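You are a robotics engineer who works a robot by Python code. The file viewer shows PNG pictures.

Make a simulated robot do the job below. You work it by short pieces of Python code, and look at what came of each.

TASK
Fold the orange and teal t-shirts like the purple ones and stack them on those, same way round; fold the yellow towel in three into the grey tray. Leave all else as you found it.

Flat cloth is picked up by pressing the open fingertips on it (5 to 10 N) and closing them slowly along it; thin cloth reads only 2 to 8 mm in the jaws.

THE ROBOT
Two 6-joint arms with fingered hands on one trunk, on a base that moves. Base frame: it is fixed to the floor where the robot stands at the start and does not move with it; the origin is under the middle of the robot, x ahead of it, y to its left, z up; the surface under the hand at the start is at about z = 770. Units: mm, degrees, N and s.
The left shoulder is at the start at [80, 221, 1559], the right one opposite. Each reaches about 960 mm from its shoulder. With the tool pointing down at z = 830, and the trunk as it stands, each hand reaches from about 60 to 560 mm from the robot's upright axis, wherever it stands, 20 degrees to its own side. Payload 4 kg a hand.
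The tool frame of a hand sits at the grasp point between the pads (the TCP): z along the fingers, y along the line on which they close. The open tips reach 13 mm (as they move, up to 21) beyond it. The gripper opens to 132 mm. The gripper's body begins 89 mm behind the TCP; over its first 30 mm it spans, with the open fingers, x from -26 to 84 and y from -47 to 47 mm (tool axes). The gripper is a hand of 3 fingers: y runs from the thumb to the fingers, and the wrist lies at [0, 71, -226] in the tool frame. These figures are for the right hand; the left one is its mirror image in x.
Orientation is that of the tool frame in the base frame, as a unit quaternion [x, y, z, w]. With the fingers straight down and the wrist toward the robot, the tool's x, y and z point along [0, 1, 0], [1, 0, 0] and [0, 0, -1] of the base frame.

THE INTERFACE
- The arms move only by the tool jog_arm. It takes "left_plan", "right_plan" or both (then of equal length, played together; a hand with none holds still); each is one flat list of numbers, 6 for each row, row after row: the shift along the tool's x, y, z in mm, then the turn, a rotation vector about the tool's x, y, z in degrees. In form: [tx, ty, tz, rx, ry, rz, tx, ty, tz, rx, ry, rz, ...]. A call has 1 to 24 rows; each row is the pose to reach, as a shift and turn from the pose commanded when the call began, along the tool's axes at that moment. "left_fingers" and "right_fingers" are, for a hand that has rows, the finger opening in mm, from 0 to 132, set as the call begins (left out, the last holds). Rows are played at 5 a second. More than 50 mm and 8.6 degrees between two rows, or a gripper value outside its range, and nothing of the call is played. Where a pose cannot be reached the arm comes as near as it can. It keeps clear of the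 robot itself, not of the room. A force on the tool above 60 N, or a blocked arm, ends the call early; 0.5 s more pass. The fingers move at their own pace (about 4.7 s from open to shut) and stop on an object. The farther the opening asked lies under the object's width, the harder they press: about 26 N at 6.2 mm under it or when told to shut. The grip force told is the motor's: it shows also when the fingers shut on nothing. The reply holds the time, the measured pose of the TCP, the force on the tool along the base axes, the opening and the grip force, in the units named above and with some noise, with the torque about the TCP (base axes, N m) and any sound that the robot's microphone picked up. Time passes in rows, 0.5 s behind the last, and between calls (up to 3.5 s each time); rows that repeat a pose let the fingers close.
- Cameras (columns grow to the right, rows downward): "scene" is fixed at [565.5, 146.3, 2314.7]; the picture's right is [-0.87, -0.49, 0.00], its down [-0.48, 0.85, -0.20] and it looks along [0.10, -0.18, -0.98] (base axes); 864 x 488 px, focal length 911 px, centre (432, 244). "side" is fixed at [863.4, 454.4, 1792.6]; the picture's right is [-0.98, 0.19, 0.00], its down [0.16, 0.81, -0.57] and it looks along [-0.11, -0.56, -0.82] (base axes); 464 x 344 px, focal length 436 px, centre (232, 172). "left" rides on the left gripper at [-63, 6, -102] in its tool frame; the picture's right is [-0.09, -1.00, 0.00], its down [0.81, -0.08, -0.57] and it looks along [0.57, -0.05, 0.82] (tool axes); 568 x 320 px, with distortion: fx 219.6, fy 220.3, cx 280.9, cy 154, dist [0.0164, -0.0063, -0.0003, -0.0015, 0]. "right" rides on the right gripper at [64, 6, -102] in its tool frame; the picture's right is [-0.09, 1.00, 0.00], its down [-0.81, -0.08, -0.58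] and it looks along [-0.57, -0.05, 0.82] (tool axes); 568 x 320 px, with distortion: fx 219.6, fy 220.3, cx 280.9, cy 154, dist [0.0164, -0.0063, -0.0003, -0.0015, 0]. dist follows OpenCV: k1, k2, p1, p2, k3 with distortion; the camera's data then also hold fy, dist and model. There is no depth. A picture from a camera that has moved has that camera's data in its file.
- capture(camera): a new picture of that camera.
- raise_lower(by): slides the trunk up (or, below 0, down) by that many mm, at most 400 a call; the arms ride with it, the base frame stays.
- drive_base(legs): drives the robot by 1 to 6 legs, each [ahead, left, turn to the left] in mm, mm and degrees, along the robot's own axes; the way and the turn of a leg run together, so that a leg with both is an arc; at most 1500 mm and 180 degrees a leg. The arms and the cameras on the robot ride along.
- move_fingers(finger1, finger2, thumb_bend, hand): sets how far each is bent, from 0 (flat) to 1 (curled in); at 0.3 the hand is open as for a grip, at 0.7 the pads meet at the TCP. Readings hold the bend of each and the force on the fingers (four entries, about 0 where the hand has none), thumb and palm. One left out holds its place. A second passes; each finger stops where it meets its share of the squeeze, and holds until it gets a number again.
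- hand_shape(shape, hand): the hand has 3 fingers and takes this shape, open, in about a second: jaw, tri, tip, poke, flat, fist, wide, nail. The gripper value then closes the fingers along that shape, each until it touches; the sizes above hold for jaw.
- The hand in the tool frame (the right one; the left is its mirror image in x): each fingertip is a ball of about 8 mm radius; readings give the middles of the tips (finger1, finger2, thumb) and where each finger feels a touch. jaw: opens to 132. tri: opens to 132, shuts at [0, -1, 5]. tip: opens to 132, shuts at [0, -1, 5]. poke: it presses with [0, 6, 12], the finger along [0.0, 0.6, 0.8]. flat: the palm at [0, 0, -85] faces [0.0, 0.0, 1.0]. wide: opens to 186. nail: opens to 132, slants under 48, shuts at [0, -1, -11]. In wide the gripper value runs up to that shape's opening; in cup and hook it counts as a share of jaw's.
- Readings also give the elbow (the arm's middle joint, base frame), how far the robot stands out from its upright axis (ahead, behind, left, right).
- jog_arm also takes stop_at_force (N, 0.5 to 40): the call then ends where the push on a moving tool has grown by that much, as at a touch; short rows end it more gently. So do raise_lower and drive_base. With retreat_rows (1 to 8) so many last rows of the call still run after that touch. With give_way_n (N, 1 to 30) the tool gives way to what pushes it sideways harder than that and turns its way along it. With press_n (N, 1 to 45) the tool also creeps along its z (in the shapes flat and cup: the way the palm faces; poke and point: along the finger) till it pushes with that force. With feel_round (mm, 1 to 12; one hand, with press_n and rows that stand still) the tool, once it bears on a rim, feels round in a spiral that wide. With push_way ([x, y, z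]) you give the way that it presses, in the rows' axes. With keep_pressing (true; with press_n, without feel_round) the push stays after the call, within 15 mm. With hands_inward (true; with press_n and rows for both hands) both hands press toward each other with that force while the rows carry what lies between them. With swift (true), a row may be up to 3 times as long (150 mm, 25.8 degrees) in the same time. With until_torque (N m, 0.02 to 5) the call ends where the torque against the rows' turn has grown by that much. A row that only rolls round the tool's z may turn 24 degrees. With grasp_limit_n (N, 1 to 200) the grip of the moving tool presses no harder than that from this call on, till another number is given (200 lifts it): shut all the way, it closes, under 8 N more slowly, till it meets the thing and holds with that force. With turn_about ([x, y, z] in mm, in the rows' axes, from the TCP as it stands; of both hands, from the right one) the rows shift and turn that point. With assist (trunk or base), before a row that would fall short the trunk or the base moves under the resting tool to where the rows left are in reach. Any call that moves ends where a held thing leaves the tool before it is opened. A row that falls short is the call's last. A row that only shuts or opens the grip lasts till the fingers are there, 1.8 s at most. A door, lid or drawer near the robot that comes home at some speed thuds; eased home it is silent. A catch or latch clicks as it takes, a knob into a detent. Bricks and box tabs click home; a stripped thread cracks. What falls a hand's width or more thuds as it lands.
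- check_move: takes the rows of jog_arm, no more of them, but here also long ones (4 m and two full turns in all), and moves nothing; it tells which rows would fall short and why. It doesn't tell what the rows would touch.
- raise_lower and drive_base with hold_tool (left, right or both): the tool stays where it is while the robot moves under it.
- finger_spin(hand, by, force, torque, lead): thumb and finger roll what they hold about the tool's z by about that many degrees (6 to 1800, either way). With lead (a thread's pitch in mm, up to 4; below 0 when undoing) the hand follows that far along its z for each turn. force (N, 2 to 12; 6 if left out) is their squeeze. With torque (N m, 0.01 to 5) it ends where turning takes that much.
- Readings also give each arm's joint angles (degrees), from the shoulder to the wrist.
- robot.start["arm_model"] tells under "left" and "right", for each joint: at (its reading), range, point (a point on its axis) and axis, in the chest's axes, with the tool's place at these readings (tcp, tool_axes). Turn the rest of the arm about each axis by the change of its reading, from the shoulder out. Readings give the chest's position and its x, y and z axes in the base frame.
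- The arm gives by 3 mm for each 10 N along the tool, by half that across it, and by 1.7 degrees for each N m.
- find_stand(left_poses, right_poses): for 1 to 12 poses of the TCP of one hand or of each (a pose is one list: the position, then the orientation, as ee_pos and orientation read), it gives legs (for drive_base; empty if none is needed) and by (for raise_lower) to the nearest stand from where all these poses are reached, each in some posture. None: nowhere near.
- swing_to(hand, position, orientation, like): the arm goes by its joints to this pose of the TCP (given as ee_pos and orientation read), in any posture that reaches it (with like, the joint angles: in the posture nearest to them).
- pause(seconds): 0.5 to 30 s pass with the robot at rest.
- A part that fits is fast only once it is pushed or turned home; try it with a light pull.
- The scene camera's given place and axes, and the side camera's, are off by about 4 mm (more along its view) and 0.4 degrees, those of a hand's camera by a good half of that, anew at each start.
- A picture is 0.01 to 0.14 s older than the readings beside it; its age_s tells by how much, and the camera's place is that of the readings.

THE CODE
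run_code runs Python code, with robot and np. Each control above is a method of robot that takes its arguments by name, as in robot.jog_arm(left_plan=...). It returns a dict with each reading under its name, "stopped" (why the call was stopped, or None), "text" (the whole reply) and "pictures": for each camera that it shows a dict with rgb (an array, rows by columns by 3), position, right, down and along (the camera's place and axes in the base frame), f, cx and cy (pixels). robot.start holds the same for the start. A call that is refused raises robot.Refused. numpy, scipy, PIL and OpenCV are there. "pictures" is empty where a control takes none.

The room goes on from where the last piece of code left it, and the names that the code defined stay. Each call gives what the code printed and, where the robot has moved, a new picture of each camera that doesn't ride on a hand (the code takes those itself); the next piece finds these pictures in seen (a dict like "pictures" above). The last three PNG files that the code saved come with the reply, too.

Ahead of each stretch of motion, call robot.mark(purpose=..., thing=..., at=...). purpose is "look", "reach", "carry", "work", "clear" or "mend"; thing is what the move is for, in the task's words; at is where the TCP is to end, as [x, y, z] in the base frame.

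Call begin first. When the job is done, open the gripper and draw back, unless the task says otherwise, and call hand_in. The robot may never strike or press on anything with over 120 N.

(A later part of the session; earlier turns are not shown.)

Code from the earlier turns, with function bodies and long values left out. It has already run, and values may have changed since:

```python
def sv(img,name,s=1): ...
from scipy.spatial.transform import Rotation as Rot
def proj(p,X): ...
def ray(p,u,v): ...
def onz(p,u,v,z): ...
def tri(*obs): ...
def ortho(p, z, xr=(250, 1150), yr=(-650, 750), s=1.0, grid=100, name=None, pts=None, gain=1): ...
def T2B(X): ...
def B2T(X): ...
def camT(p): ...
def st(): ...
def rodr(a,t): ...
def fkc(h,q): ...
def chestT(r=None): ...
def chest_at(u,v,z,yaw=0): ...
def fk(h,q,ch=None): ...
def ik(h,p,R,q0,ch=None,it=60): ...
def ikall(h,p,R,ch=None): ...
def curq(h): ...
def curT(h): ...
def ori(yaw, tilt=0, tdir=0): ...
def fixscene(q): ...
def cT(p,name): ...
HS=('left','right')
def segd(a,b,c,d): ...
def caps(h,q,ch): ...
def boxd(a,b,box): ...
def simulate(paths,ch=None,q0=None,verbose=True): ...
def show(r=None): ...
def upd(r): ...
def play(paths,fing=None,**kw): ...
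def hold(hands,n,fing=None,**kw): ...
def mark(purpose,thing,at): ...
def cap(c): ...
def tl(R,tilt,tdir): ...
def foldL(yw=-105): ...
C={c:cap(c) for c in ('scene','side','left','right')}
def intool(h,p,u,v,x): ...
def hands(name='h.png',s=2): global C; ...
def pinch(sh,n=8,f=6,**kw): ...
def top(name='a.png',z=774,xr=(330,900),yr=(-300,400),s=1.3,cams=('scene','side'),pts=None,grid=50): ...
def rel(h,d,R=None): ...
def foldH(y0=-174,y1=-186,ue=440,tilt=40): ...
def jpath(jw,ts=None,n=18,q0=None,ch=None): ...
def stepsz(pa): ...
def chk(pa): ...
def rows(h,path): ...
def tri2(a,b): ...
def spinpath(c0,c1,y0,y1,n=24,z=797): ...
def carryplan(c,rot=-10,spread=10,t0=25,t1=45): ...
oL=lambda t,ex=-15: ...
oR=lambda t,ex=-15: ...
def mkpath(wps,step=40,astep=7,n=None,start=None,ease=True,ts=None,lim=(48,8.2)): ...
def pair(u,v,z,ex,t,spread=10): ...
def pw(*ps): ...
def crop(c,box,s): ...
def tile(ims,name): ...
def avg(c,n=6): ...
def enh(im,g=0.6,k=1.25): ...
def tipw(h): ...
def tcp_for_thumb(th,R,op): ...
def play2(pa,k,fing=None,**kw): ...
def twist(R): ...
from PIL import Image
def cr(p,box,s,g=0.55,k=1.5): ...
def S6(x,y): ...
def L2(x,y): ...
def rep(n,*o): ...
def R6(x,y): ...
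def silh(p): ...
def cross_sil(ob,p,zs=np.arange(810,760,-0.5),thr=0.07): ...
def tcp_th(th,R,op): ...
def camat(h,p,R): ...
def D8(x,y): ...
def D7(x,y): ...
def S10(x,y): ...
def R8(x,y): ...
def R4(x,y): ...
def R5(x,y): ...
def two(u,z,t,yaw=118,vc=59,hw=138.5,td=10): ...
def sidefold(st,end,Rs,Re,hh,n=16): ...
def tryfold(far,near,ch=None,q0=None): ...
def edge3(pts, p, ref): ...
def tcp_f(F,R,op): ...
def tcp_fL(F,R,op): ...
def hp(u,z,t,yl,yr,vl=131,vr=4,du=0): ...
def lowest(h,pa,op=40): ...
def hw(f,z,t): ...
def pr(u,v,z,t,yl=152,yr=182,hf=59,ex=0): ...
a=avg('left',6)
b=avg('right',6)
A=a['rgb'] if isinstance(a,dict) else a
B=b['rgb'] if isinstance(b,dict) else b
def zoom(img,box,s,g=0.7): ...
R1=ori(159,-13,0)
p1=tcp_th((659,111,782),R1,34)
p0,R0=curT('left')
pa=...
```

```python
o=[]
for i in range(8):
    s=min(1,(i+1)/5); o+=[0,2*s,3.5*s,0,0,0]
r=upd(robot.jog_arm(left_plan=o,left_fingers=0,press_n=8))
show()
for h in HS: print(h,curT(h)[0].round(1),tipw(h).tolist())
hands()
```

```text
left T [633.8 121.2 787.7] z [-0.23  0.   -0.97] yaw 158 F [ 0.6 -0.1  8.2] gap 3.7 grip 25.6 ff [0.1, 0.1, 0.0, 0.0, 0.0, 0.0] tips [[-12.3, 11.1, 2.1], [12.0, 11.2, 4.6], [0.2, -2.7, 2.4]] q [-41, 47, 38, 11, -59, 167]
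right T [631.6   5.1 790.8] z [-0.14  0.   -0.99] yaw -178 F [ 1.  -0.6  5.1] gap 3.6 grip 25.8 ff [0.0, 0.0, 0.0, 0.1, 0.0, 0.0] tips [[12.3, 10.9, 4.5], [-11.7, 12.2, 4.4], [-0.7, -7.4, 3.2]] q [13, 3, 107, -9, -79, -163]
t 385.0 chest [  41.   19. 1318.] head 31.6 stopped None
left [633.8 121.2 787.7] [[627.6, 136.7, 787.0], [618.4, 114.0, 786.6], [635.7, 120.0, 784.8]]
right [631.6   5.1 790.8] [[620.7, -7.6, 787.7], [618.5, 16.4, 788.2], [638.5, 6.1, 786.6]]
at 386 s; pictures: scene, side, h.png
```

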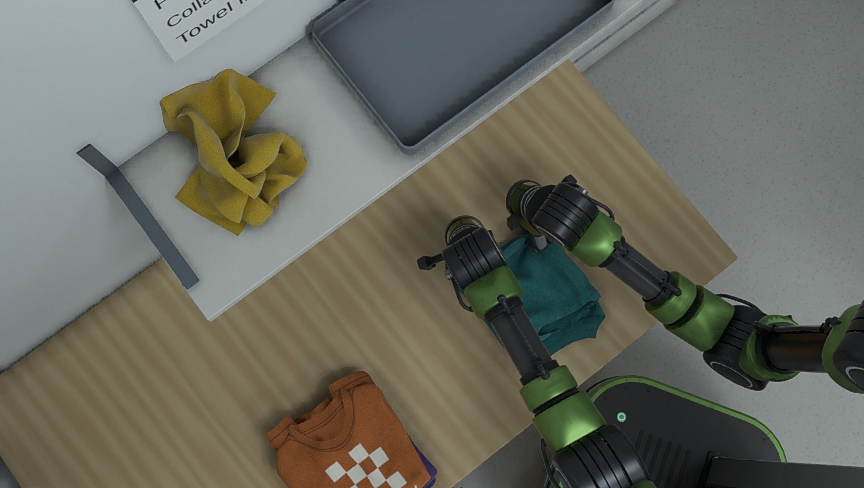

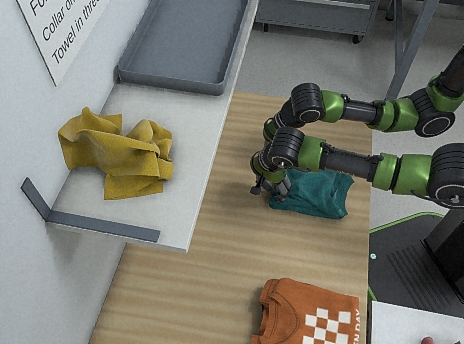

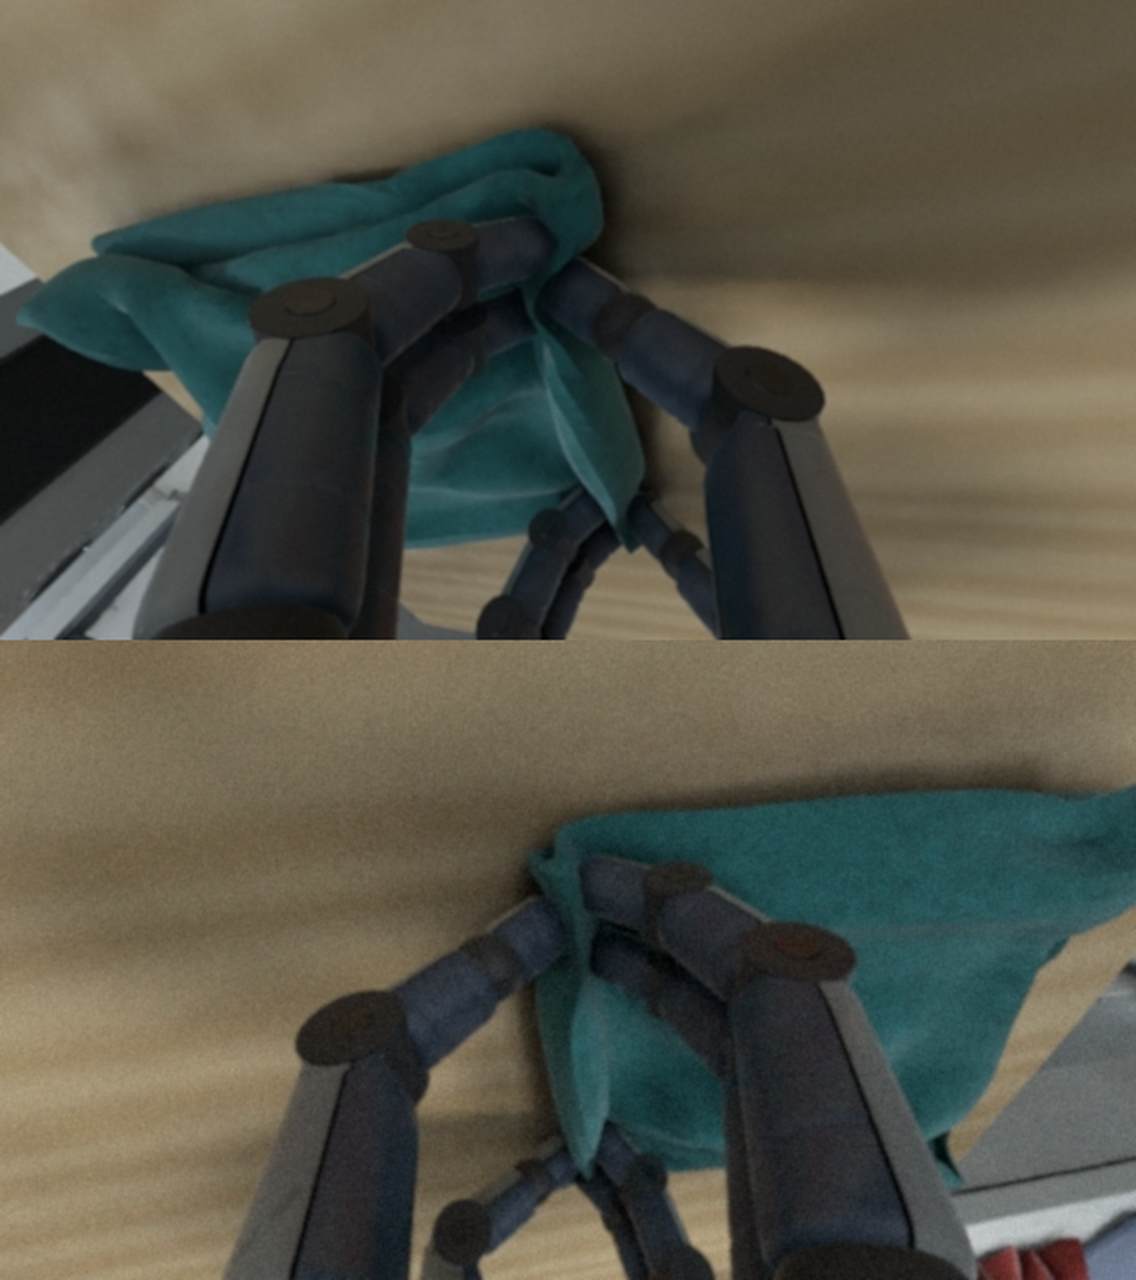

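```python
def P(u,v,z,t,yl=152,yr=182): return pr(u,v,z,t,yl=yl,yr=yr,hf=58)
up=[P(625,63,825,-6,156),P(592,66,900,4,153),P(560,90,1000,11),P(562,190,1062,14),P(578,320,1074,16),P(598,467,1068,17)]
pa=mkpath(pw(*up),step=36,astep=6)
q,_,_,_=simulate(pa)
dn=[P(596,467,1035,18),P(524,467,960,30),P(455,467,894,42),P(416,467,858,47)]
pb=mkpath(pw(*dn),step=30,astep=6,start={h:pa[h][-1] for h in HS})
simulate(pb,q0=q)
chk(pa)
print(len(pa['left']),len(pb['left']))
```

```text
rows 20 ikerr {'left': 0.3, 'right': 0.1} margin {'left': (6, 5, 0), 'right': (3, 2, 7)} jump {'left': 13, 'right': 8} clear {'arms': (20, 'hand', 'hand', 6)} qend {'left': [1, 44, 86, 42, -89, 132], 'right': [-34, 46, 82, -49, -92, -135]}
 rows 12 ikerr {'left': 0.2, 'right': 0.1} margin {'left': (27, 4, 0), 'right': (24, 4, 0)} jump {'left': 7, 'right': 5} clear {'arms': (-12, 'fore2', 'wrist', 11), ('left', 'redcloth'): (38, 'fore', 11), ('right', 'redcloth'): (39, 'fing', 11)} qend {'left': [23, 0, 100, 80, -74, 82], 'right': [-60, 25, 65, -87, -91, -92]}
every row is in reach
20 12
at 387 s; pictures: scene, side
```

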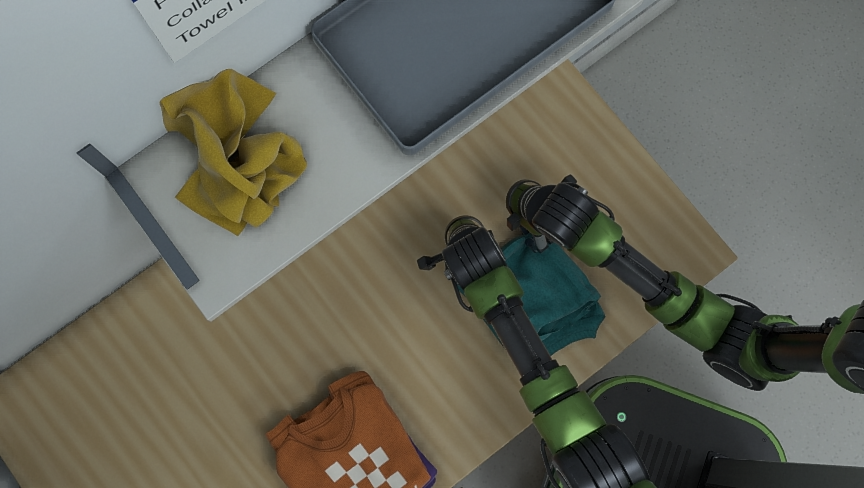

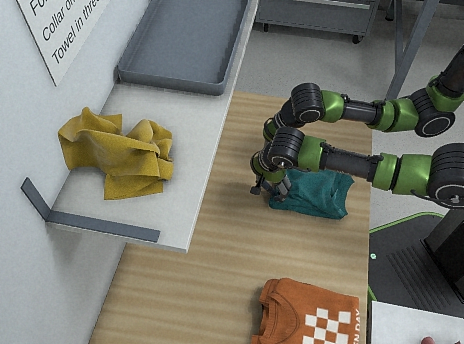

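```python
for (u0,v0,z0,hd) in [(41,19,1318,31.6),(41,19,1318,42),(41,19,1400,31.6),(41,19,1400,42),(60,22,1318,42)]:
  for tend,yl,yr in [(47,152,182),(40,152,182),(47,160,182),(47,160,190)]:
    ch=chest_at(u0,v0,z0,hd)
    dn=[P(596,467,1035,18,yl,yr),P(524,467,960,tend*.64,yl,yr),P(455,467,894,tend*.9,yl,yr),P(416,467,858,tend,yl,yr)]
    pb=mkpath(pw(*dn),step=30,astep=6,start={h:pa[h][-1] for h in HS})
    qq,e,m,w=simulate(pb,ch=ch,q0=q,verbose=False)
    print((u0,v0,z0,hd),(tend,yl,yr),{h:round(e[h],1) for h in HS},m,w)
```

```text
(41, 19, 1318, 31.6) (47, 152, 182) {'left': 0.2, 'right': 0.2} {'left': (27, 4, 0), 'right': (24, 4, 0)} {'arms': (-12, 'fore2', 'wrist', 11), ('left', 'redcloth'): (38, 'fore', 11), ('right', 'redcloth'): (39, 'fing', 11)}
(41, 19, 1318, 31.6) (40, 152, 182) {'left': 0.2, 'right': 0.3} {'left': (27, 4, 0), 'right': (24, 4, 0)} {'arms': (-10, 'fore2', 'wrist', 11), ('left', 'redcloth'): (43, 'fing', 11), ('right', 'redcloth'): (43, 'fing', 11)}
(41, 19, 1318, 31.6) (47, 160, 182) {'left': 0.2, 'right': 0.3} {'left': (27, 4, 0), 'right': (24, 4, 0)} {'arms': (-15, 'fore2', 'wrist', 11), ('left', 'redcloth'): (39, 'fing', 11), ('right', 'redcloth'): (39, 'fing', 11)}
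(41, 19, 1318, 31.6) (47, 160, 190) {'left': 0.2, 'right': 0.2} {'left': (27, 4, 0), 'right': (24, 4, 0)} {'arms': (-8, 'fore2', 'wrist', 11), ('left', 'redcloth'): (39, 'fing', 11), ('right', 'redcloth'): (39, 'fing', 11)}
(41, 19, 1318, 42) (47, 152, 182) {'left': 0.0, 'right': 0.3} {'left': (32, 4, 0), 'right': (20, 4, 0)} {'arms': (-6, 'fore2', 'wrist', 11), ('left', 'redcloth'): (39, 'fing', 11), ('right', 'redcloth'): (39, 'fing', 11)}
(41, 19, 1318, 42) (40, 152, 182) {'left': 0.3, 'right': 0.3} {'left': (32, 4, 0), 'right': (20, 4, 0)} {'arms': (-4, 'fore2', 'wrist', 11), ('left', 'redcloth'): (43, 'fing', 11), ('right', 'redcloth'): (43, 'fing', 11)}
(41, 19, 1318, 42) (47, 160, 182) {'left': 0.0, 'right': 0.3} {'left': (32, 4, 0), 'right': (20, 4, 0)} {'arms': (-8, 'fore2', 'wrist', 11), ('left', 'redcloth'): (39, 'fing', 11), ('right', 'redcloth'): (39, 'fing', 11)}
(41, 19, 1318, 42) (47, 160, 190) {'left': 0.0, 'right': 0.3} {'left': (32, 4, 0), 'right': (21, 4, 0)} {'arms': (-2, 'fore2', 'wrist', 11), ('left', 'redcloth'): (39, 'fing', 11), ('right', 'redcloth'): (39, 'fing', 11)}
(41, 19, 1400, 31.6) (47, 152, 182) {'left': 0.1, 'right': 0.1} {'left': (34, 4, 0), 'right': (25, 4, 11)} {'arms': (-14, 'fore2', 'wrist', 11), ('left', 'redcloth'): (39, 'fing', 11), ('right', 'redcloth'): (39, 'fing', 11)}
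(41, 19, 1400, 31.6) (40, 152, 182) {'left': 0.1, 'right': 0.1} {'left': (34, 4, 0), 'right': (28, 4, 11)} {'arms': (-9, 'fore2', 'wrist', 11), ('left', 'redcloth'): (43, 'fing', 11), ('right', 'redcloth'): (43, 'fing', 11)}
(41, 19, 1400, 31.6) (47, 160, 182) {'left': 0.1, 'right': 0.1} {'left': (35, 4, 0), 'right': (25, 4, 11)} {'arms': (-16, 'fore2', 'wrist', 11), ('left', 'redcloth'): (39, 'fing', 11), ('right', 'redcloth'): (39, 'fing', 11)}
(41, 19, 1400, 31.6) (47, 160, 190) {'left': 0.1, 'right': 0.1} {'left': (35, 4, 0), 'right': (30, 4, 11)} {'arms': (-10, 'fore2', 'wrist', 11), ('left', 'redcloth'): (39, 'fing', 11), ('right', 'redcloth'): (39, 'fing', 11)}
(41, 19, 1400, 42) (47, 152, 182) {'left': 0.0, 'right': 0.0} {'left': (39, 4, 0), 'right': (22, 4, 11)} {'arms': (-6, 'fore2', 'wrist', 11), ('left', 'redcloth'): (39, 'fing', 11), ('right', 'redcloth'): (39, 'fing', 11)}
(41, 19, 1400, 42) (40, 152, 182) {'left': 0.3, 'right': 0.0} {'left': (39, 4, 0), 'right': (24, 4, 11)} {'arms': (-2, 'fore2', 'wrist', 11), ('left', 'redcloth'): (43, 'fing', 11), ('right', 'redcloth'): (43, 'fing', 11)}
(41, 19, 1400, 42) (47, 160, 182) {'left': 0.0, 'right': 0.0} {'left': (40, 4, 0), 'right': (22, 4, 11)} {'arms': (-8, 'fore2', 'wrist', 11), ('left', 'redcloth'): (39, 'fing', 11), ('right', 'redcloth'): (39, 'fing', 11)}
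(41, 19, 1400, 42) (47, 160, 190) {'left': 0.0, 'right': 0.0} {'left': (40, 4, 0), 'right': (27, 4, 0)} {'arms': (-2, 'fore2', 'wrist', 11), ('left', 'redcloth'): (39, 'fing', 11), ('right', 'redcloth'): (39, 'fing', 11)}
(60, 22, 1318, 42) (47, 152, 182) {'left': 0.2, 'right': 0.2} {'left': (29, 4, 0), 'right': (18, 4, 0)} {'arms': (-9, 'fore2', 'wrist', 11), ('left', 'redcloth'): (39, 'fing', 11), ('right', 'redcloth'): (39, 'fing', 11)}
(60, 22, 1318, 42) (40, 152, 182) {'left': 0.2, 'right': 0.3} {'left': (29, 4, 0), 'right': (18, 4, 0)} {'arms': (-8, 'fore2', 'wrist', 11), ('left', 'redcloth'): (43, 'fing', 11), ('right', 'redcloth'): (43, 'fing', 11)}
(60, 22, 1318, 42) (47, 160, 182) {'left': 0.2, 'right': 0.2} {'left': (30, 4, 0), 'right': (18, 4, 0)} {'arms': (-12, 'fore2', 'wrist', 11), ('left', 'redcloth'): (39, 'fing', 11), ('right', 'redcloth'): (39, 'fing', 11)}
(60, 22, 1318, 42) (47, 160, 190) {'left': 0.2, 'right': 0.2} {'left': (30, 4, 0), 'right': (19, 4, 0)} {'arms': (-6, 'fore2', 'wrist', 11), ('left', 'redcloth'): (39, 'fing', 11), ('right', 'redcloth'): (39, 'fing', 11)}
at 387 s; pictures: none, as the robot has not moved
```

```python
def P(u,v,z,t,yl=152,yr=182,s=0,hf=58,ex=0):
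    d=pr(u,v,z,t,yl=yl,yr=yr,hf=hf,ex=ex)
    out={}
    for h,(p,R) in d.items():
        best=None
        for sg in (1,-1):
            R2=R@Rot.from_euler('y',sg*s,degrees=True).as_matrix()
            sc=-R2[1,2]*(1 if h=='left' else -1)
            if best is None or sc>best[0]:best=(sc,R2)
        out[h]=(p,best[1])
    return out
for s in (0,4,7):
  for yl,yr in [(152,182),(152,190),(156,190)]:
    dn=[P(596,467,1035,18,152,182,s*.2),P(524,467,960,30,yl,(yr+182)/2,s*.5),P(455,467,894,42,yl,yr,s*.85),P(416,467,858,47,yl,yr,s)]
    pb=mkpath(pw(*dn),step=30,astep=6,start={h:pa[h][-1] for h in HS})
    qq,e,m,w=simulate(pb,q0=q,verbose=False)
    print(s,(yl,yr),{h:round(e[h],1) for h in HS},m,w)
```

```text
0 (152, 182) {'left': 0.2, 'right': 0.1} {'left': (27, 4, 0), 'right': (24, 4, 0)} {'arms': (-12, 'fore2', 'wrist', 11), ('left', 'redcloth'): (38, 'fore', 11), ('right', 'redcloth'): (39, 'fing', 11)}
0 (152, 190) {'left': 0.2, 'right': 0.1} {'left': (27, 4, 0), 'right': (24, 4, 0)} {'arms': (-6, 'fore2', 'wrist', 11), ('left', 'redcloth'): (38, 'fore', 11), ('right', 'redcloth'): (39, 'fing', 11)}
0 (156, 190) {'left': 0.2, 'right': 0.1} {'left': (27, 4, 0), 'right': (24, 4, 0)} {'arms': (-6, 'fore2', 'wrist', 11), ('left', 'redcloth'): (39, 'fing', 11), ('right', 'redcloth'): (39, 'fing', 11)}
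4 (152, 182) {'left': 0.2, 'right': 0.2} {'left': (27, 4, 0), 'right': (24, 4, 0)} {'arms': (0, 'fore2', 'wrist', 11), ('left', 'redcloth'): (37, 'fore', 11), ('right', 'redcloth'): (39, 'fing', 11)}
4 (152, 190) {'left': 0.2, 'right': 0.2} {'left': (27, 4, 0), 'right': (24, 4, 0)} {'arms': (7, 'fore2', 'wrist', 11), ('left', 'redcloth'): (37, 'fore', 11), ('right', 'redcloth'): (39, 'fing', 11)}
4 (156, 190) {'left': 0.2, 'right': 0.2} {'left': (27, 4, 0), 'right': (24, 4, 0)} {'arms': (7, 'fore2', 'wrist', 11), ('left', 'redcloth'): (36, 'fore', 11), ('right', 'redcloth'): (39, 'fing', 11)}
7 (152, 182) {'left': 0.2, 'right': 0.2} {'left': (27, 4, 0), 'right': (24, 4, 0)} {'arms': (8, 'fore2', 'wrist', 11), ('left', 'redcloth'): (38, 'fore', 11), ('right', 'redcloth'): (39, 'fing', 11)}
7 (152, 190) {'left': 0.2, 'right': 0.2} {'left': (27, 4, 0), 'right': (24, 4, 0)} {'arms': (13, 'fore', 'wrist', 11), ('left', 'redcloth'): (38, 'fore', 11), ('right', 'redcloth'): (40, 'fing', 11)}
7 (156, 190) {'left': 0.2, 'right': 0.2} {'left': (27, 4, 0), 'right': (24, 4, 0)} {'arms': (16, 'fore2', 'wrist', 11), ('left', 'redcloth'): (37, 'fore', 11), ('right', 'redcloth'): (40, 'fing', 11)}
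at 387 s; pictures: none, as the robot has not moved
```

```python
up=[P(625,63,825,-6,156),P(592,66,900,4,153),P(560,90,1000,12),P(564,190,1062,15),P(580,320,1074,16),P(600,467,1068,17)]
pa=mkpath(pw(*up),step=36,astep=6)
simulate(pa)
if chk(pa):
    mark('carry','teal t-shirt',(600,467,1068))
    r=play(pa)
    show()
hands()
```

```text
rows 20 ikerr {'left': 0.3, 'right': 0.1} margin {'left': (6, 5, 0), 'right': (3, 2, 7)} jump {'left': 13, 'right': 8} clear {'arms': (20, 'hand', 'hand', 6)} qend {'left': [1, 44, 85, 42, -89, 132], 'right': [-34, 46, 82, -49, -92, -135]}
every row is in reach
left T [ 599.7  526.6 1063. ] z [ 0.29 -0.   -0.96] yaw 151 F [-0.3 -0.6  0.1] gap 3.2 grip 26.5 ff [0.0, 0.0, 0.0, 0.0, 0.0, 0.0] tips [[-12.0, 10.7, 1.9], [12.0, 10.8, 5.0], [0.1, -2.2, 0.7]] q [1, 44, 87, 42, -90, 132]
right T [ 600.5  409.4 1064.6] z [ 0.29  0.   -0.96] yaw -178 F [-0.8  1.3 -1.3] gap 3.2 grip 26.1 ff [0.1, 0.0, 0.0, 0.0, 0.0, 0.0] tips [[11.9, 9.9, 6.1], [-11.7, 12.2, 4.4], [-0.7, -7.4, 3.2]] q [-34, 45, 84, -49, -93, -136]
t 392.1 chest [  42.   23. 1318.] head 31.6 stopped None
at 392 s; pictures: scene, side, h.png
```

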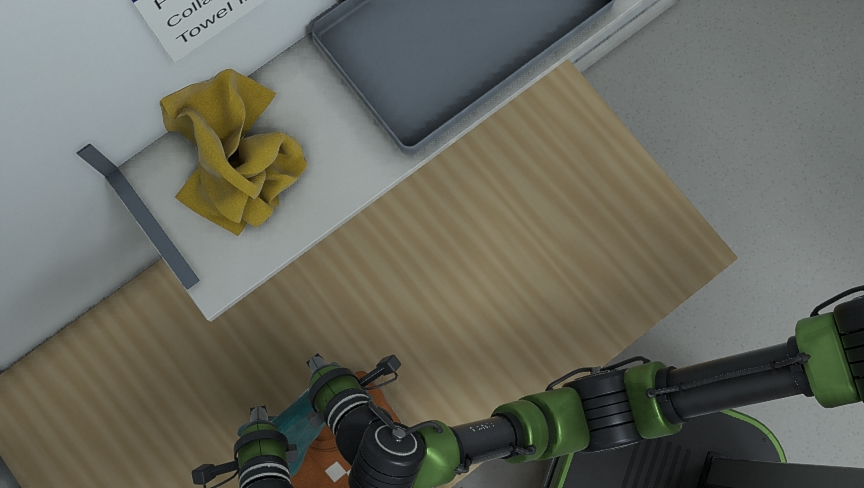

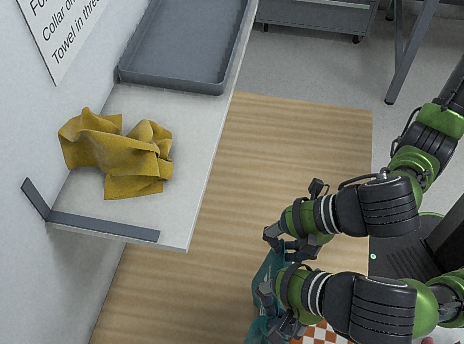

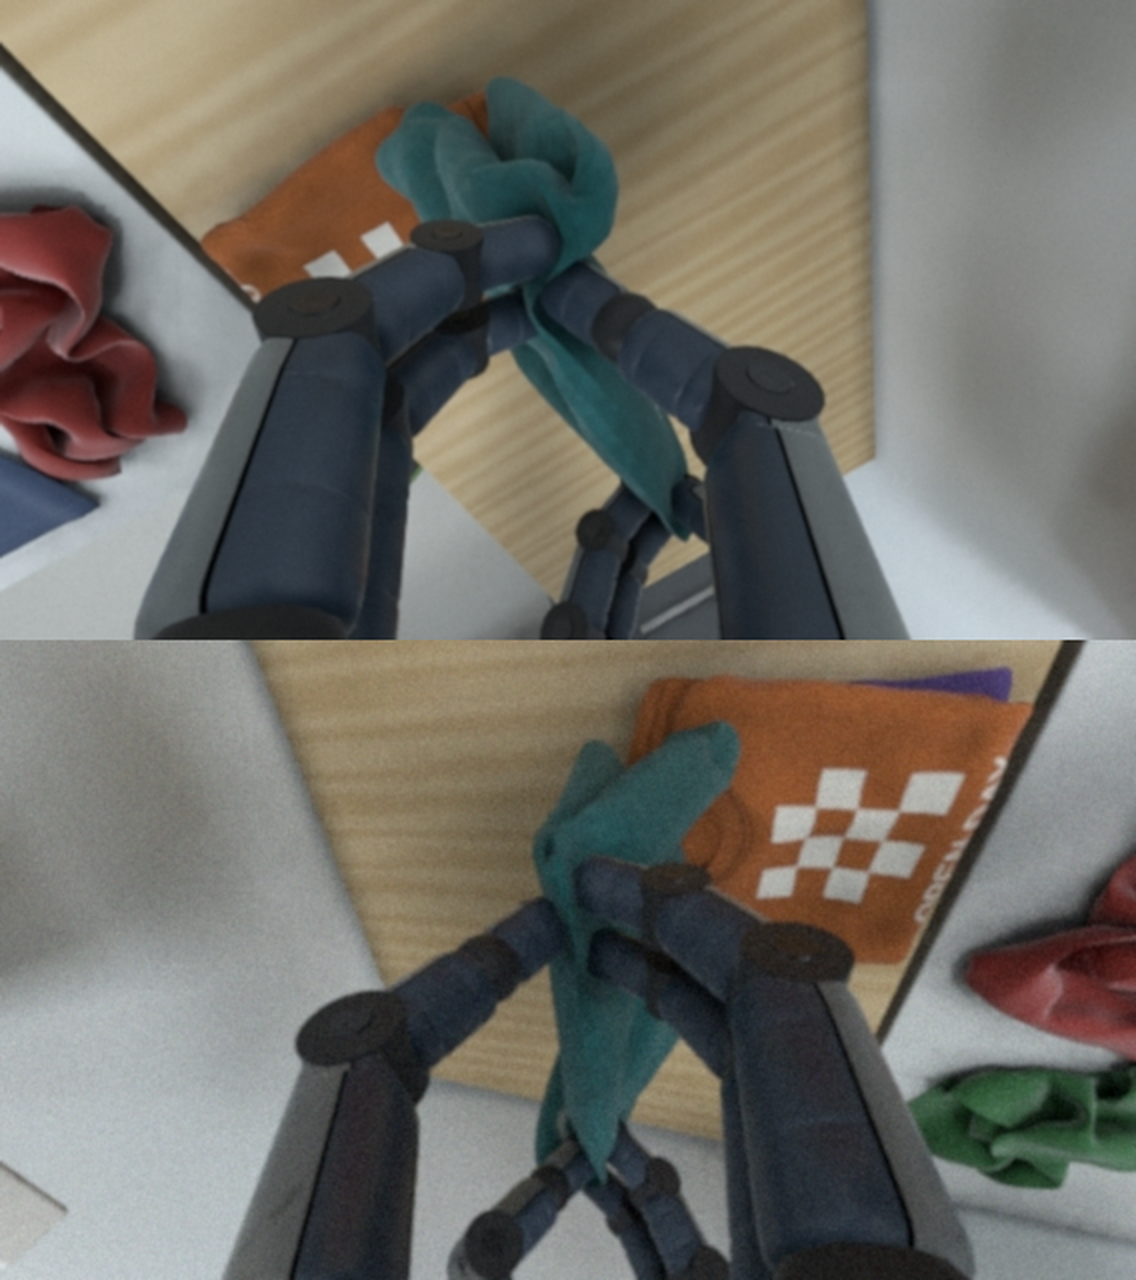

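```python
for z in (880,860,840):
    print(z,'R chest',np.round(onz(C['right'],298,51.5,z)),'R hem',np.round(onz(C['right'],366,45,z)),'L chest',np.round(onz(C['left'],250,41,z)),'L hem',np.round(onz(C['left'],192,75,z)),np.round(onz(C['left'],213,52,z)))
print('orange corners R',[np.round(onz(C['right'],x/2,(y-640)/2,830)).tolist() for x,y in [(655,680),(1032,705),(900,962)]])
print('orange L',[np.round(onz(C['left'],x/2,y/2,830)).tolist() for x,y in [(203,240),(485,92),(395,108)]])
```

```text
880 R chest [634. 399. 880.] R hem [557. 393. 880.] L chest [631. 561. 880.] L hem [552. 558. 880.] [587. 568. 880.]
860 R chest [639. 403. 860.] R hem [557. 397. 860.] L chest [633. 559. 860.] L hem [549. 556. 860.] [586. 567. 860.]
840 R chest [643. 406. 840.] R hem [556. 400. 840.] L chest [636. 558. 840.] L hem [547. 554. 840.] [586. 566. 840.]
orange corners R [[607.0, 372.0, 830.0], [404.0, 392.0, 830.0], [409.0, 566.0, 830.0]]
orange L [[411.0, 554.0, 830.0], [625.0, 556.0, 830.0], [566.0, 572.0, 830.0]]
at 392 s; pictures: none, as the robot has not moved
```

```python
dn=[P(640,462,1058,19),P(664,459,1032,22),P(645,458,1008,23),P(590,458,996,25,152,184,1),P(540,459,972,29,153,186,2.5),P(490,461,936,35,154,188,4),P(445,463,894,41,155,190,5.5),P(419,464,862,44,156,190,6.5)]
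pb=mkpath(pw(*dn),step=22,astep=5)
simulate(pb)
print(lowest('left',pb,5)[-4:],lowest('right',pb,5)[-4:])
if chk(pb):
    mark('carry','teal t-shirt',(419,464,862))
    r=play(pb)
    show()
hands()
top('a.png',z=850,xr=(330,750),yr=(280,660),s=1.8)
```

```text
rows 19 ikerr {'left': 0.2, 'right': 0.2} margin {'left': (27, 4, 0), 'right': (24, 4, 0)} jump {'left': 5, 'right': 4} clear {'arms': (18, 'fore2', 'wrist', 18), ('left', 'redcloth'): (41, 'fore', 18), ('right', 'redcloth'): (46, 'fing', 18)} qend {'left': [22, 3, 100, 77, -77, 94], 'right': [-59, 18, 80, -82, -80, -101]}
[878, 862, 848, 840] [879, 863, 849, 841]
every row is in reach
left T [418.3 520.3 862.7] z [ 0.66 -0.1  -0.74] yaw 148 F [-0.1 -0.   0.2] gap 3.2 grip 26.2 ff [0.0, 0.0, 0.0, 0.0, 0.0, 0.0] tips [[-12.0, 10.7, 1.9], [12.0, 10.8, 5.0], [0.1, -2.2, 0.7]] q [22, 3, 101, 77, -77, 94]
right T [419.3 403.5 861.7] z [ 0.67  0.11 -0.73] yaw -166 F [ 0.   1.4 -2.6] gap 3.2 grip 25.7 ff [0.0, 0.0, 0.1, 0.1, 0.0, 0.1] tips [[11.9, 9.9, 6.1], [-11.7, 12.2, 4.4], [-0.7, -7.4, 3.2]] q [-59, 17, 81, -82, -80, -102]
t 396.7 chest [  39.   22. 1318.] head 31.6 stopped None
at 397 s; pictures: scene, side, h.png, a.png
```

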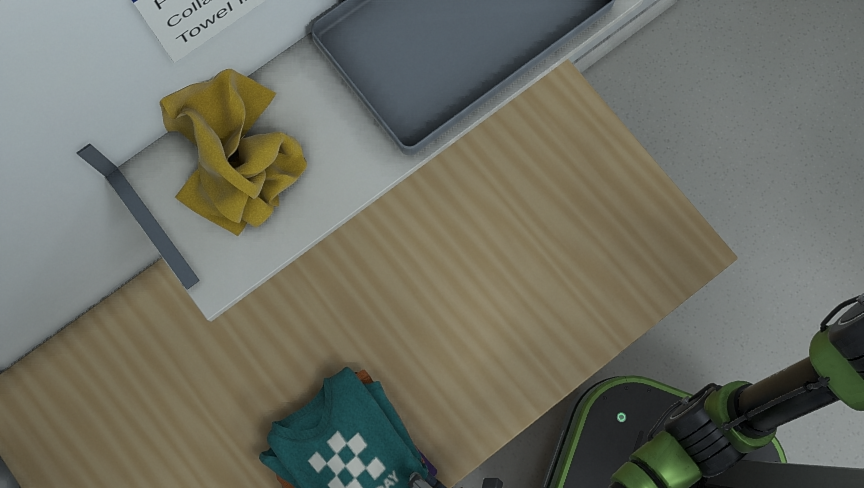

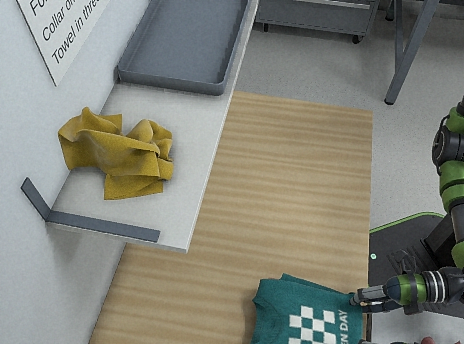

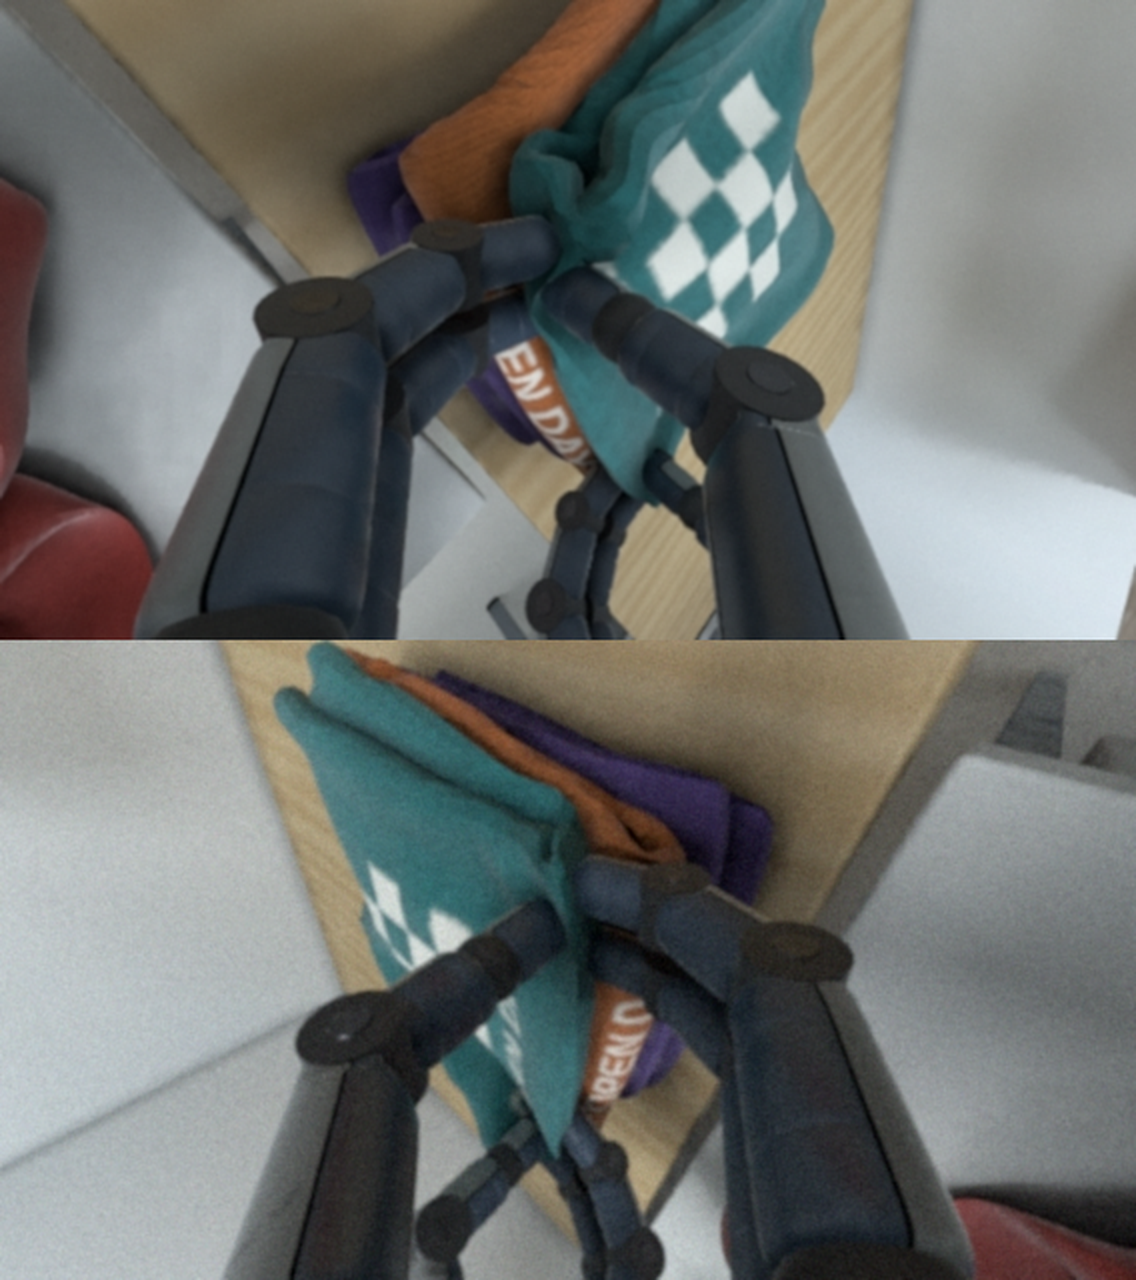

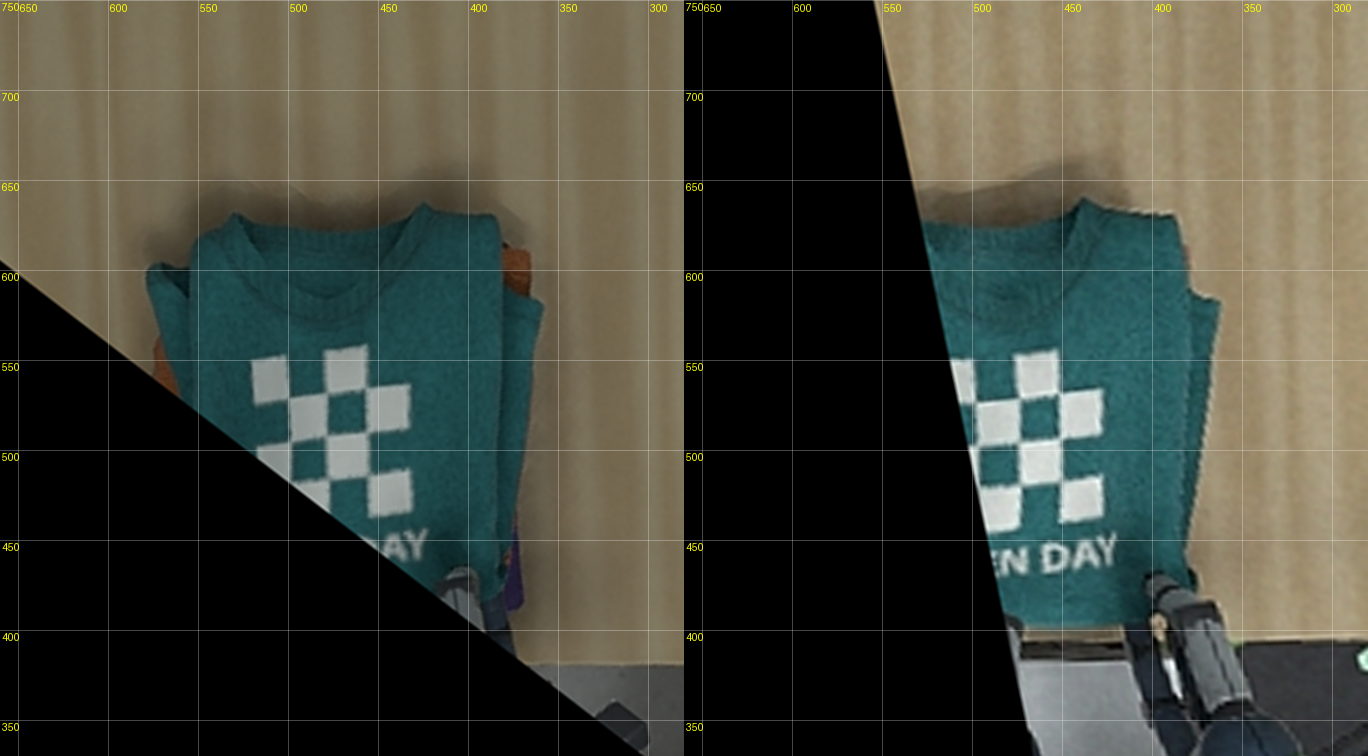

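```python
kw=dict(yl=156,yr=190,s=6.5)
pb=mkpath(pw(P(417,464,860,44,**kw),P(416,464,860,44,**kw),P(414,464,860,44,**kw),P(404,464,861,44,**kw),P(385,463,868,43,**kw),P(372,460,900,40,**kw),P(372,452,950,36,**kw)),n=11,ts=[1.2,1.3,1.2,1.3,1.5,1.8,2])
simulate(pb)
if chk(pb):
    mark('clear','teal t-shirt',(372,452,950))
    r=play(pb,fing={'left':30,'right':30})
    show()
hands()
top('a.png',z=858,xr=(330,750),yr=(280,660),s=1.8)
```

```text
rows 11 ikerr {'left': 0.2, 'right': 0.3} margin {'left': (26, 4, 10), 'right': (26, 4, 9)} jump {'left': 6, 'right': 5} clear {('left', 'redcloth'): (31, 'fing', 6), ('right', 'redcloth'): (30, 'fing', 5), 'arms': (8, 'fore2', 'wrist', 6)} qend {'left': [24, 5, 118, 69, -89, 116], 'right': [-62, 19, 97, -73, -89, -118]}
every row is in reach
left T [372.4 511.  949.7] z [ 0.55 -0.1  -0.83] yaw 151 F [-0.8 -0.7  0.3] gap 29.9 grip 0.0 ff [0.0, 0.1, 0.0, 0.1, 0.0, 0.1] tips [[-12.6, 22.5, 5.8], [12.1, 22.8, 4.8], [0.3, -24.2, 4.3]] q [25, 4, 119, 69, -89, 116]
right T [371.7 394.5 949.8] z [ 0.58  0.11 -0.81] yaw -167 F [-0.6  1.2 -2. ] gap 30.8 grip 0.0 ff [0.0, 0.0, 0.1, 0.0, 0.0, 0.0] tips [[12.4, 23.1, 5.2], [-11.7, 23.3, 4.9], [0.1, -23.4, 4.0]] q [-63, 19, 97, -74, -90, -118]
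t 399.8 chest [  39.   22. 1318.] head 31.6 stopped None
at 400 s; pictures: scene, side, h.png, a.png
```

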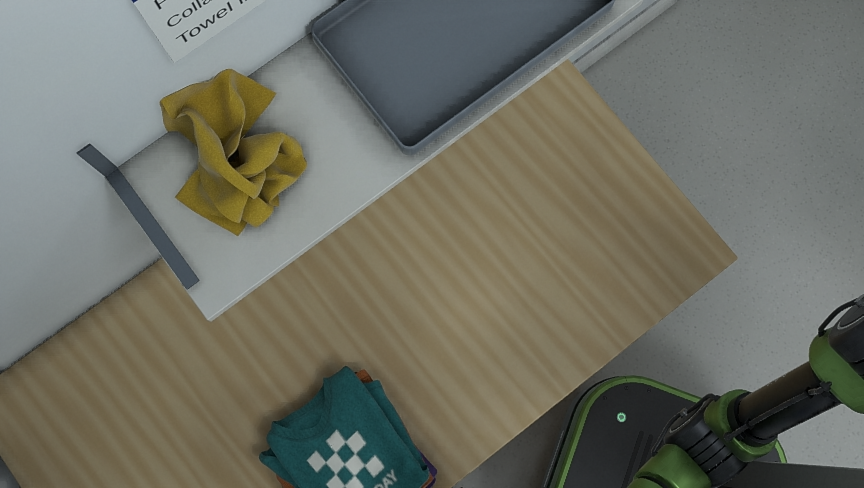

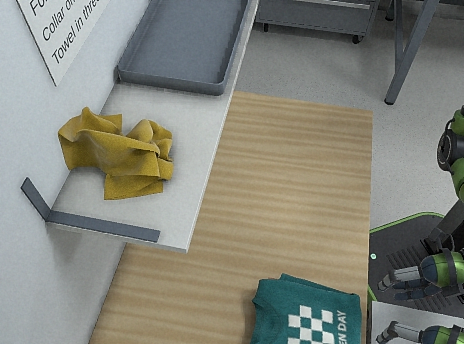

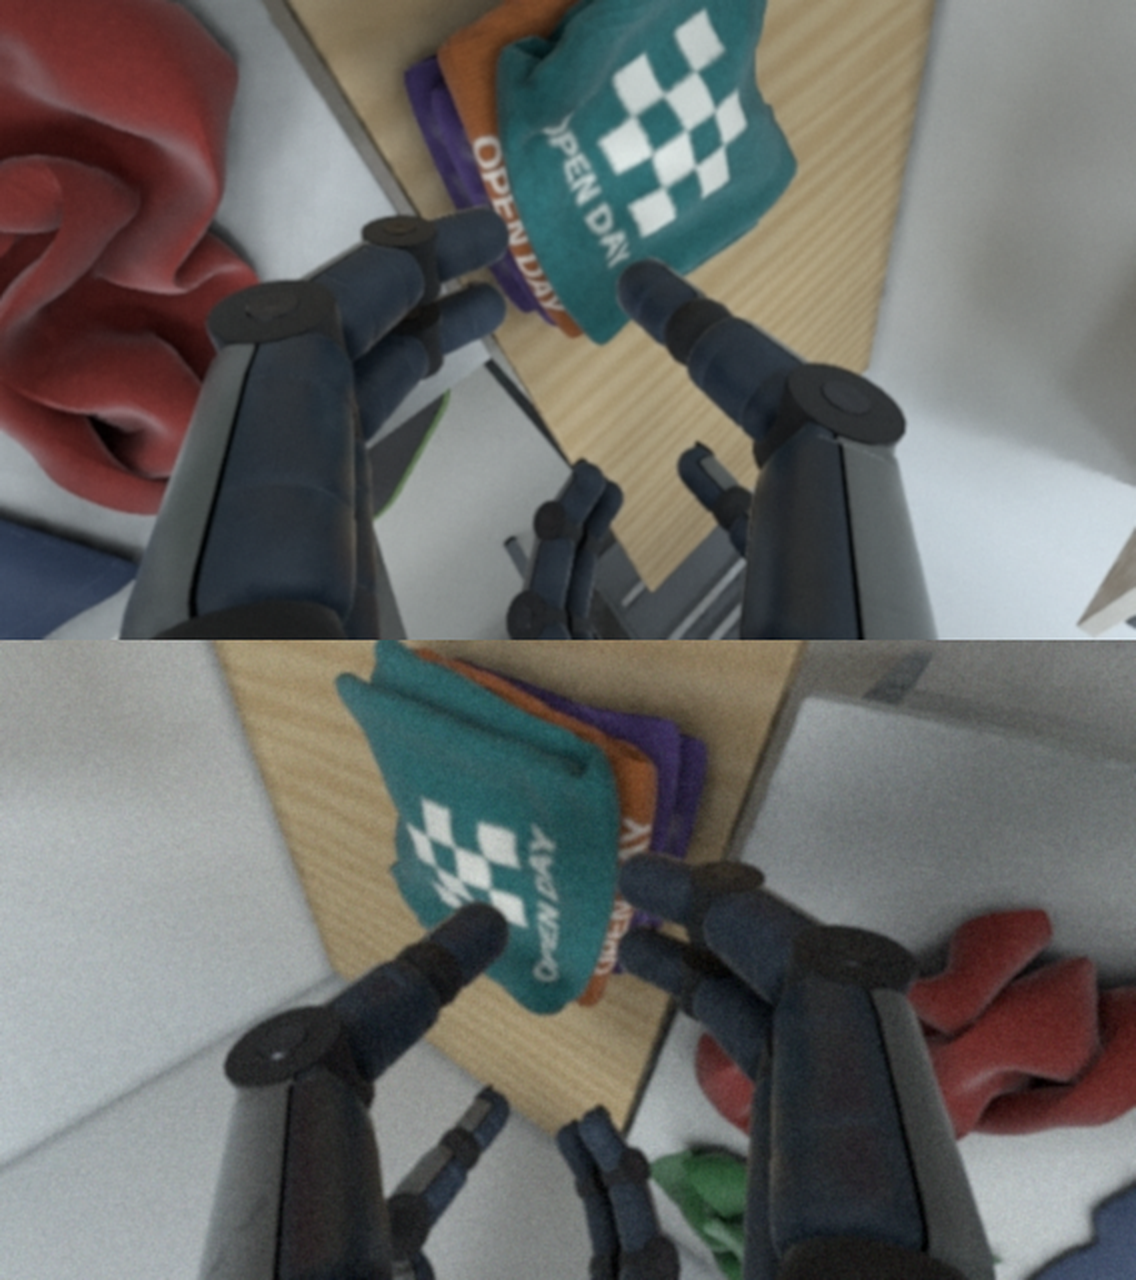

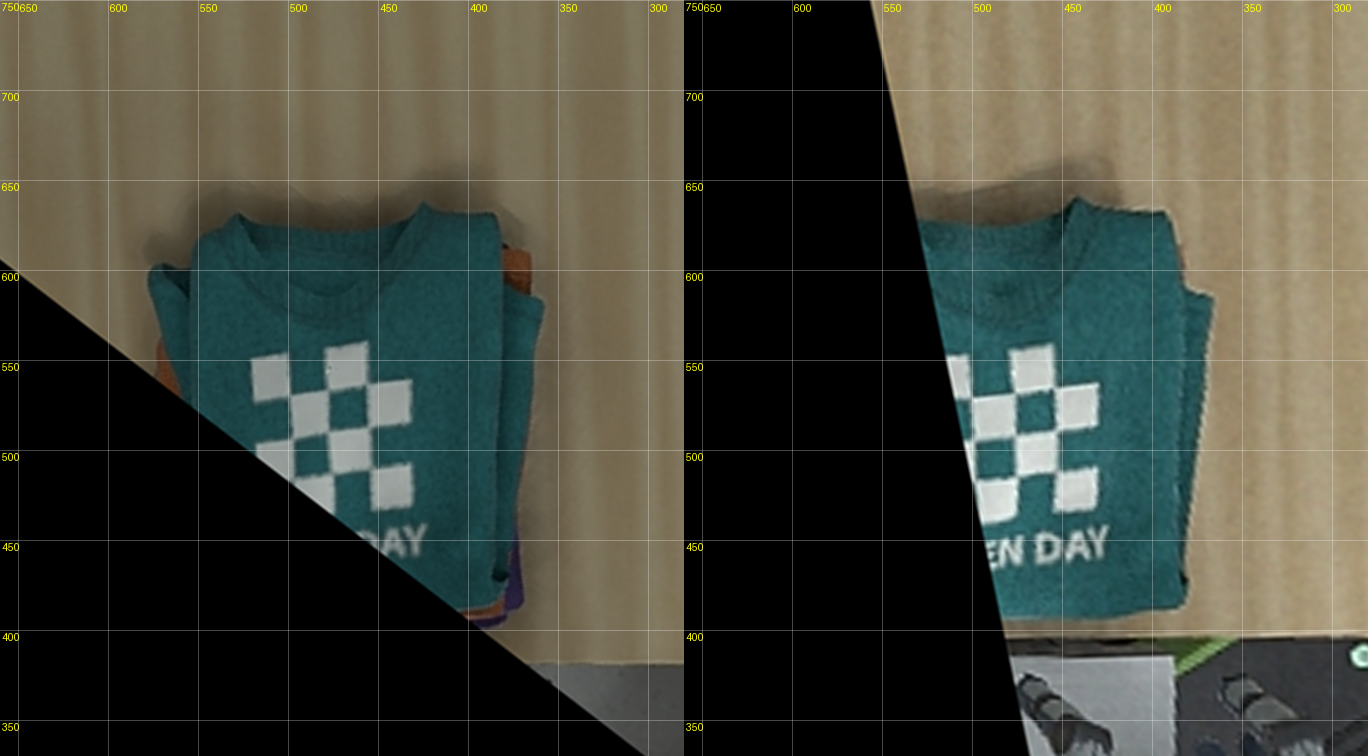

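```python
def lean(R,s,h):
    c=[R@Rot.from_euler('y',sg*s,degrees=True).as_matrix() for sg in (1,-1)]
    return max(c,key=lambda R2:-R2[1,2]*(1 if h=='left' else -1))
RL=lean(ori(152,8,0),14,'left'); RR=lean(ori(200,8,0),14,'right')
pL=tcp_th((592,606,868),RL,30); pR=tcp_th((576,332,868),RR,30)
pa=mkpath({'left':[((470,575,945),lean(ori(153,22,0),10,'left')),(pL,RL)],'right':[((470,345,945),lean(ori(195,22,0),10,'right')),(pR,RR)]},step=38,astep=6)
simulate(pa)
if chk(pa):
    mark('reach','teal t-shirt',pL)
    r=play(pa); show()
hands()
```

```text
rows 9 ikerr {'left': 5.2, 'right': 0.0} margin {'left': (0, 2, 8), 'right': (27, 4, 0)} jump {'left': 33, 'right': 8} clear {'arms': (49, 'fore', 'wrist', 0)} qend {'left': [9, 71, 2, 51, -69, 96], 'right': [-24, 14, 102, -19, -71, -142]}
every row is in reach
left T [571.3 617.5 868.4] z [ 0.02 -0.21 -0.98] yaw 152 F [-0.4 -0.1  0.7] gap 29.9 grip 0.0 ff [0.0, 0.0, 0.0, 0.0, 0.0, 0.1] tips [[-12.6, 22.5, 5.8], [12.1, 22.8, 4.8], [0.3, -24.2, 4.3]] q [9, 62, 19, 49, -76, 104]
right T [553.2 321.8 868. ] z [ 0.05  0.23 -0.97] yaw -160 F [-0.2  0.  -0.1] gap 30.8 grip 0.0 ff [0.0, 0.0, 0.1, 0.0, 0.0, 0.1] tips [[12.4, 23.1, 5.2], [-11.7, 23.3, 4.9], [0.1, -23.4, 4.0]] q [-24, 13, 103, -19, -71, -142]
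t 402.5 chest [  41.   22. 1318.] head 31.6 stopped None
at 402 s; pictures: scene, side, h.png
```

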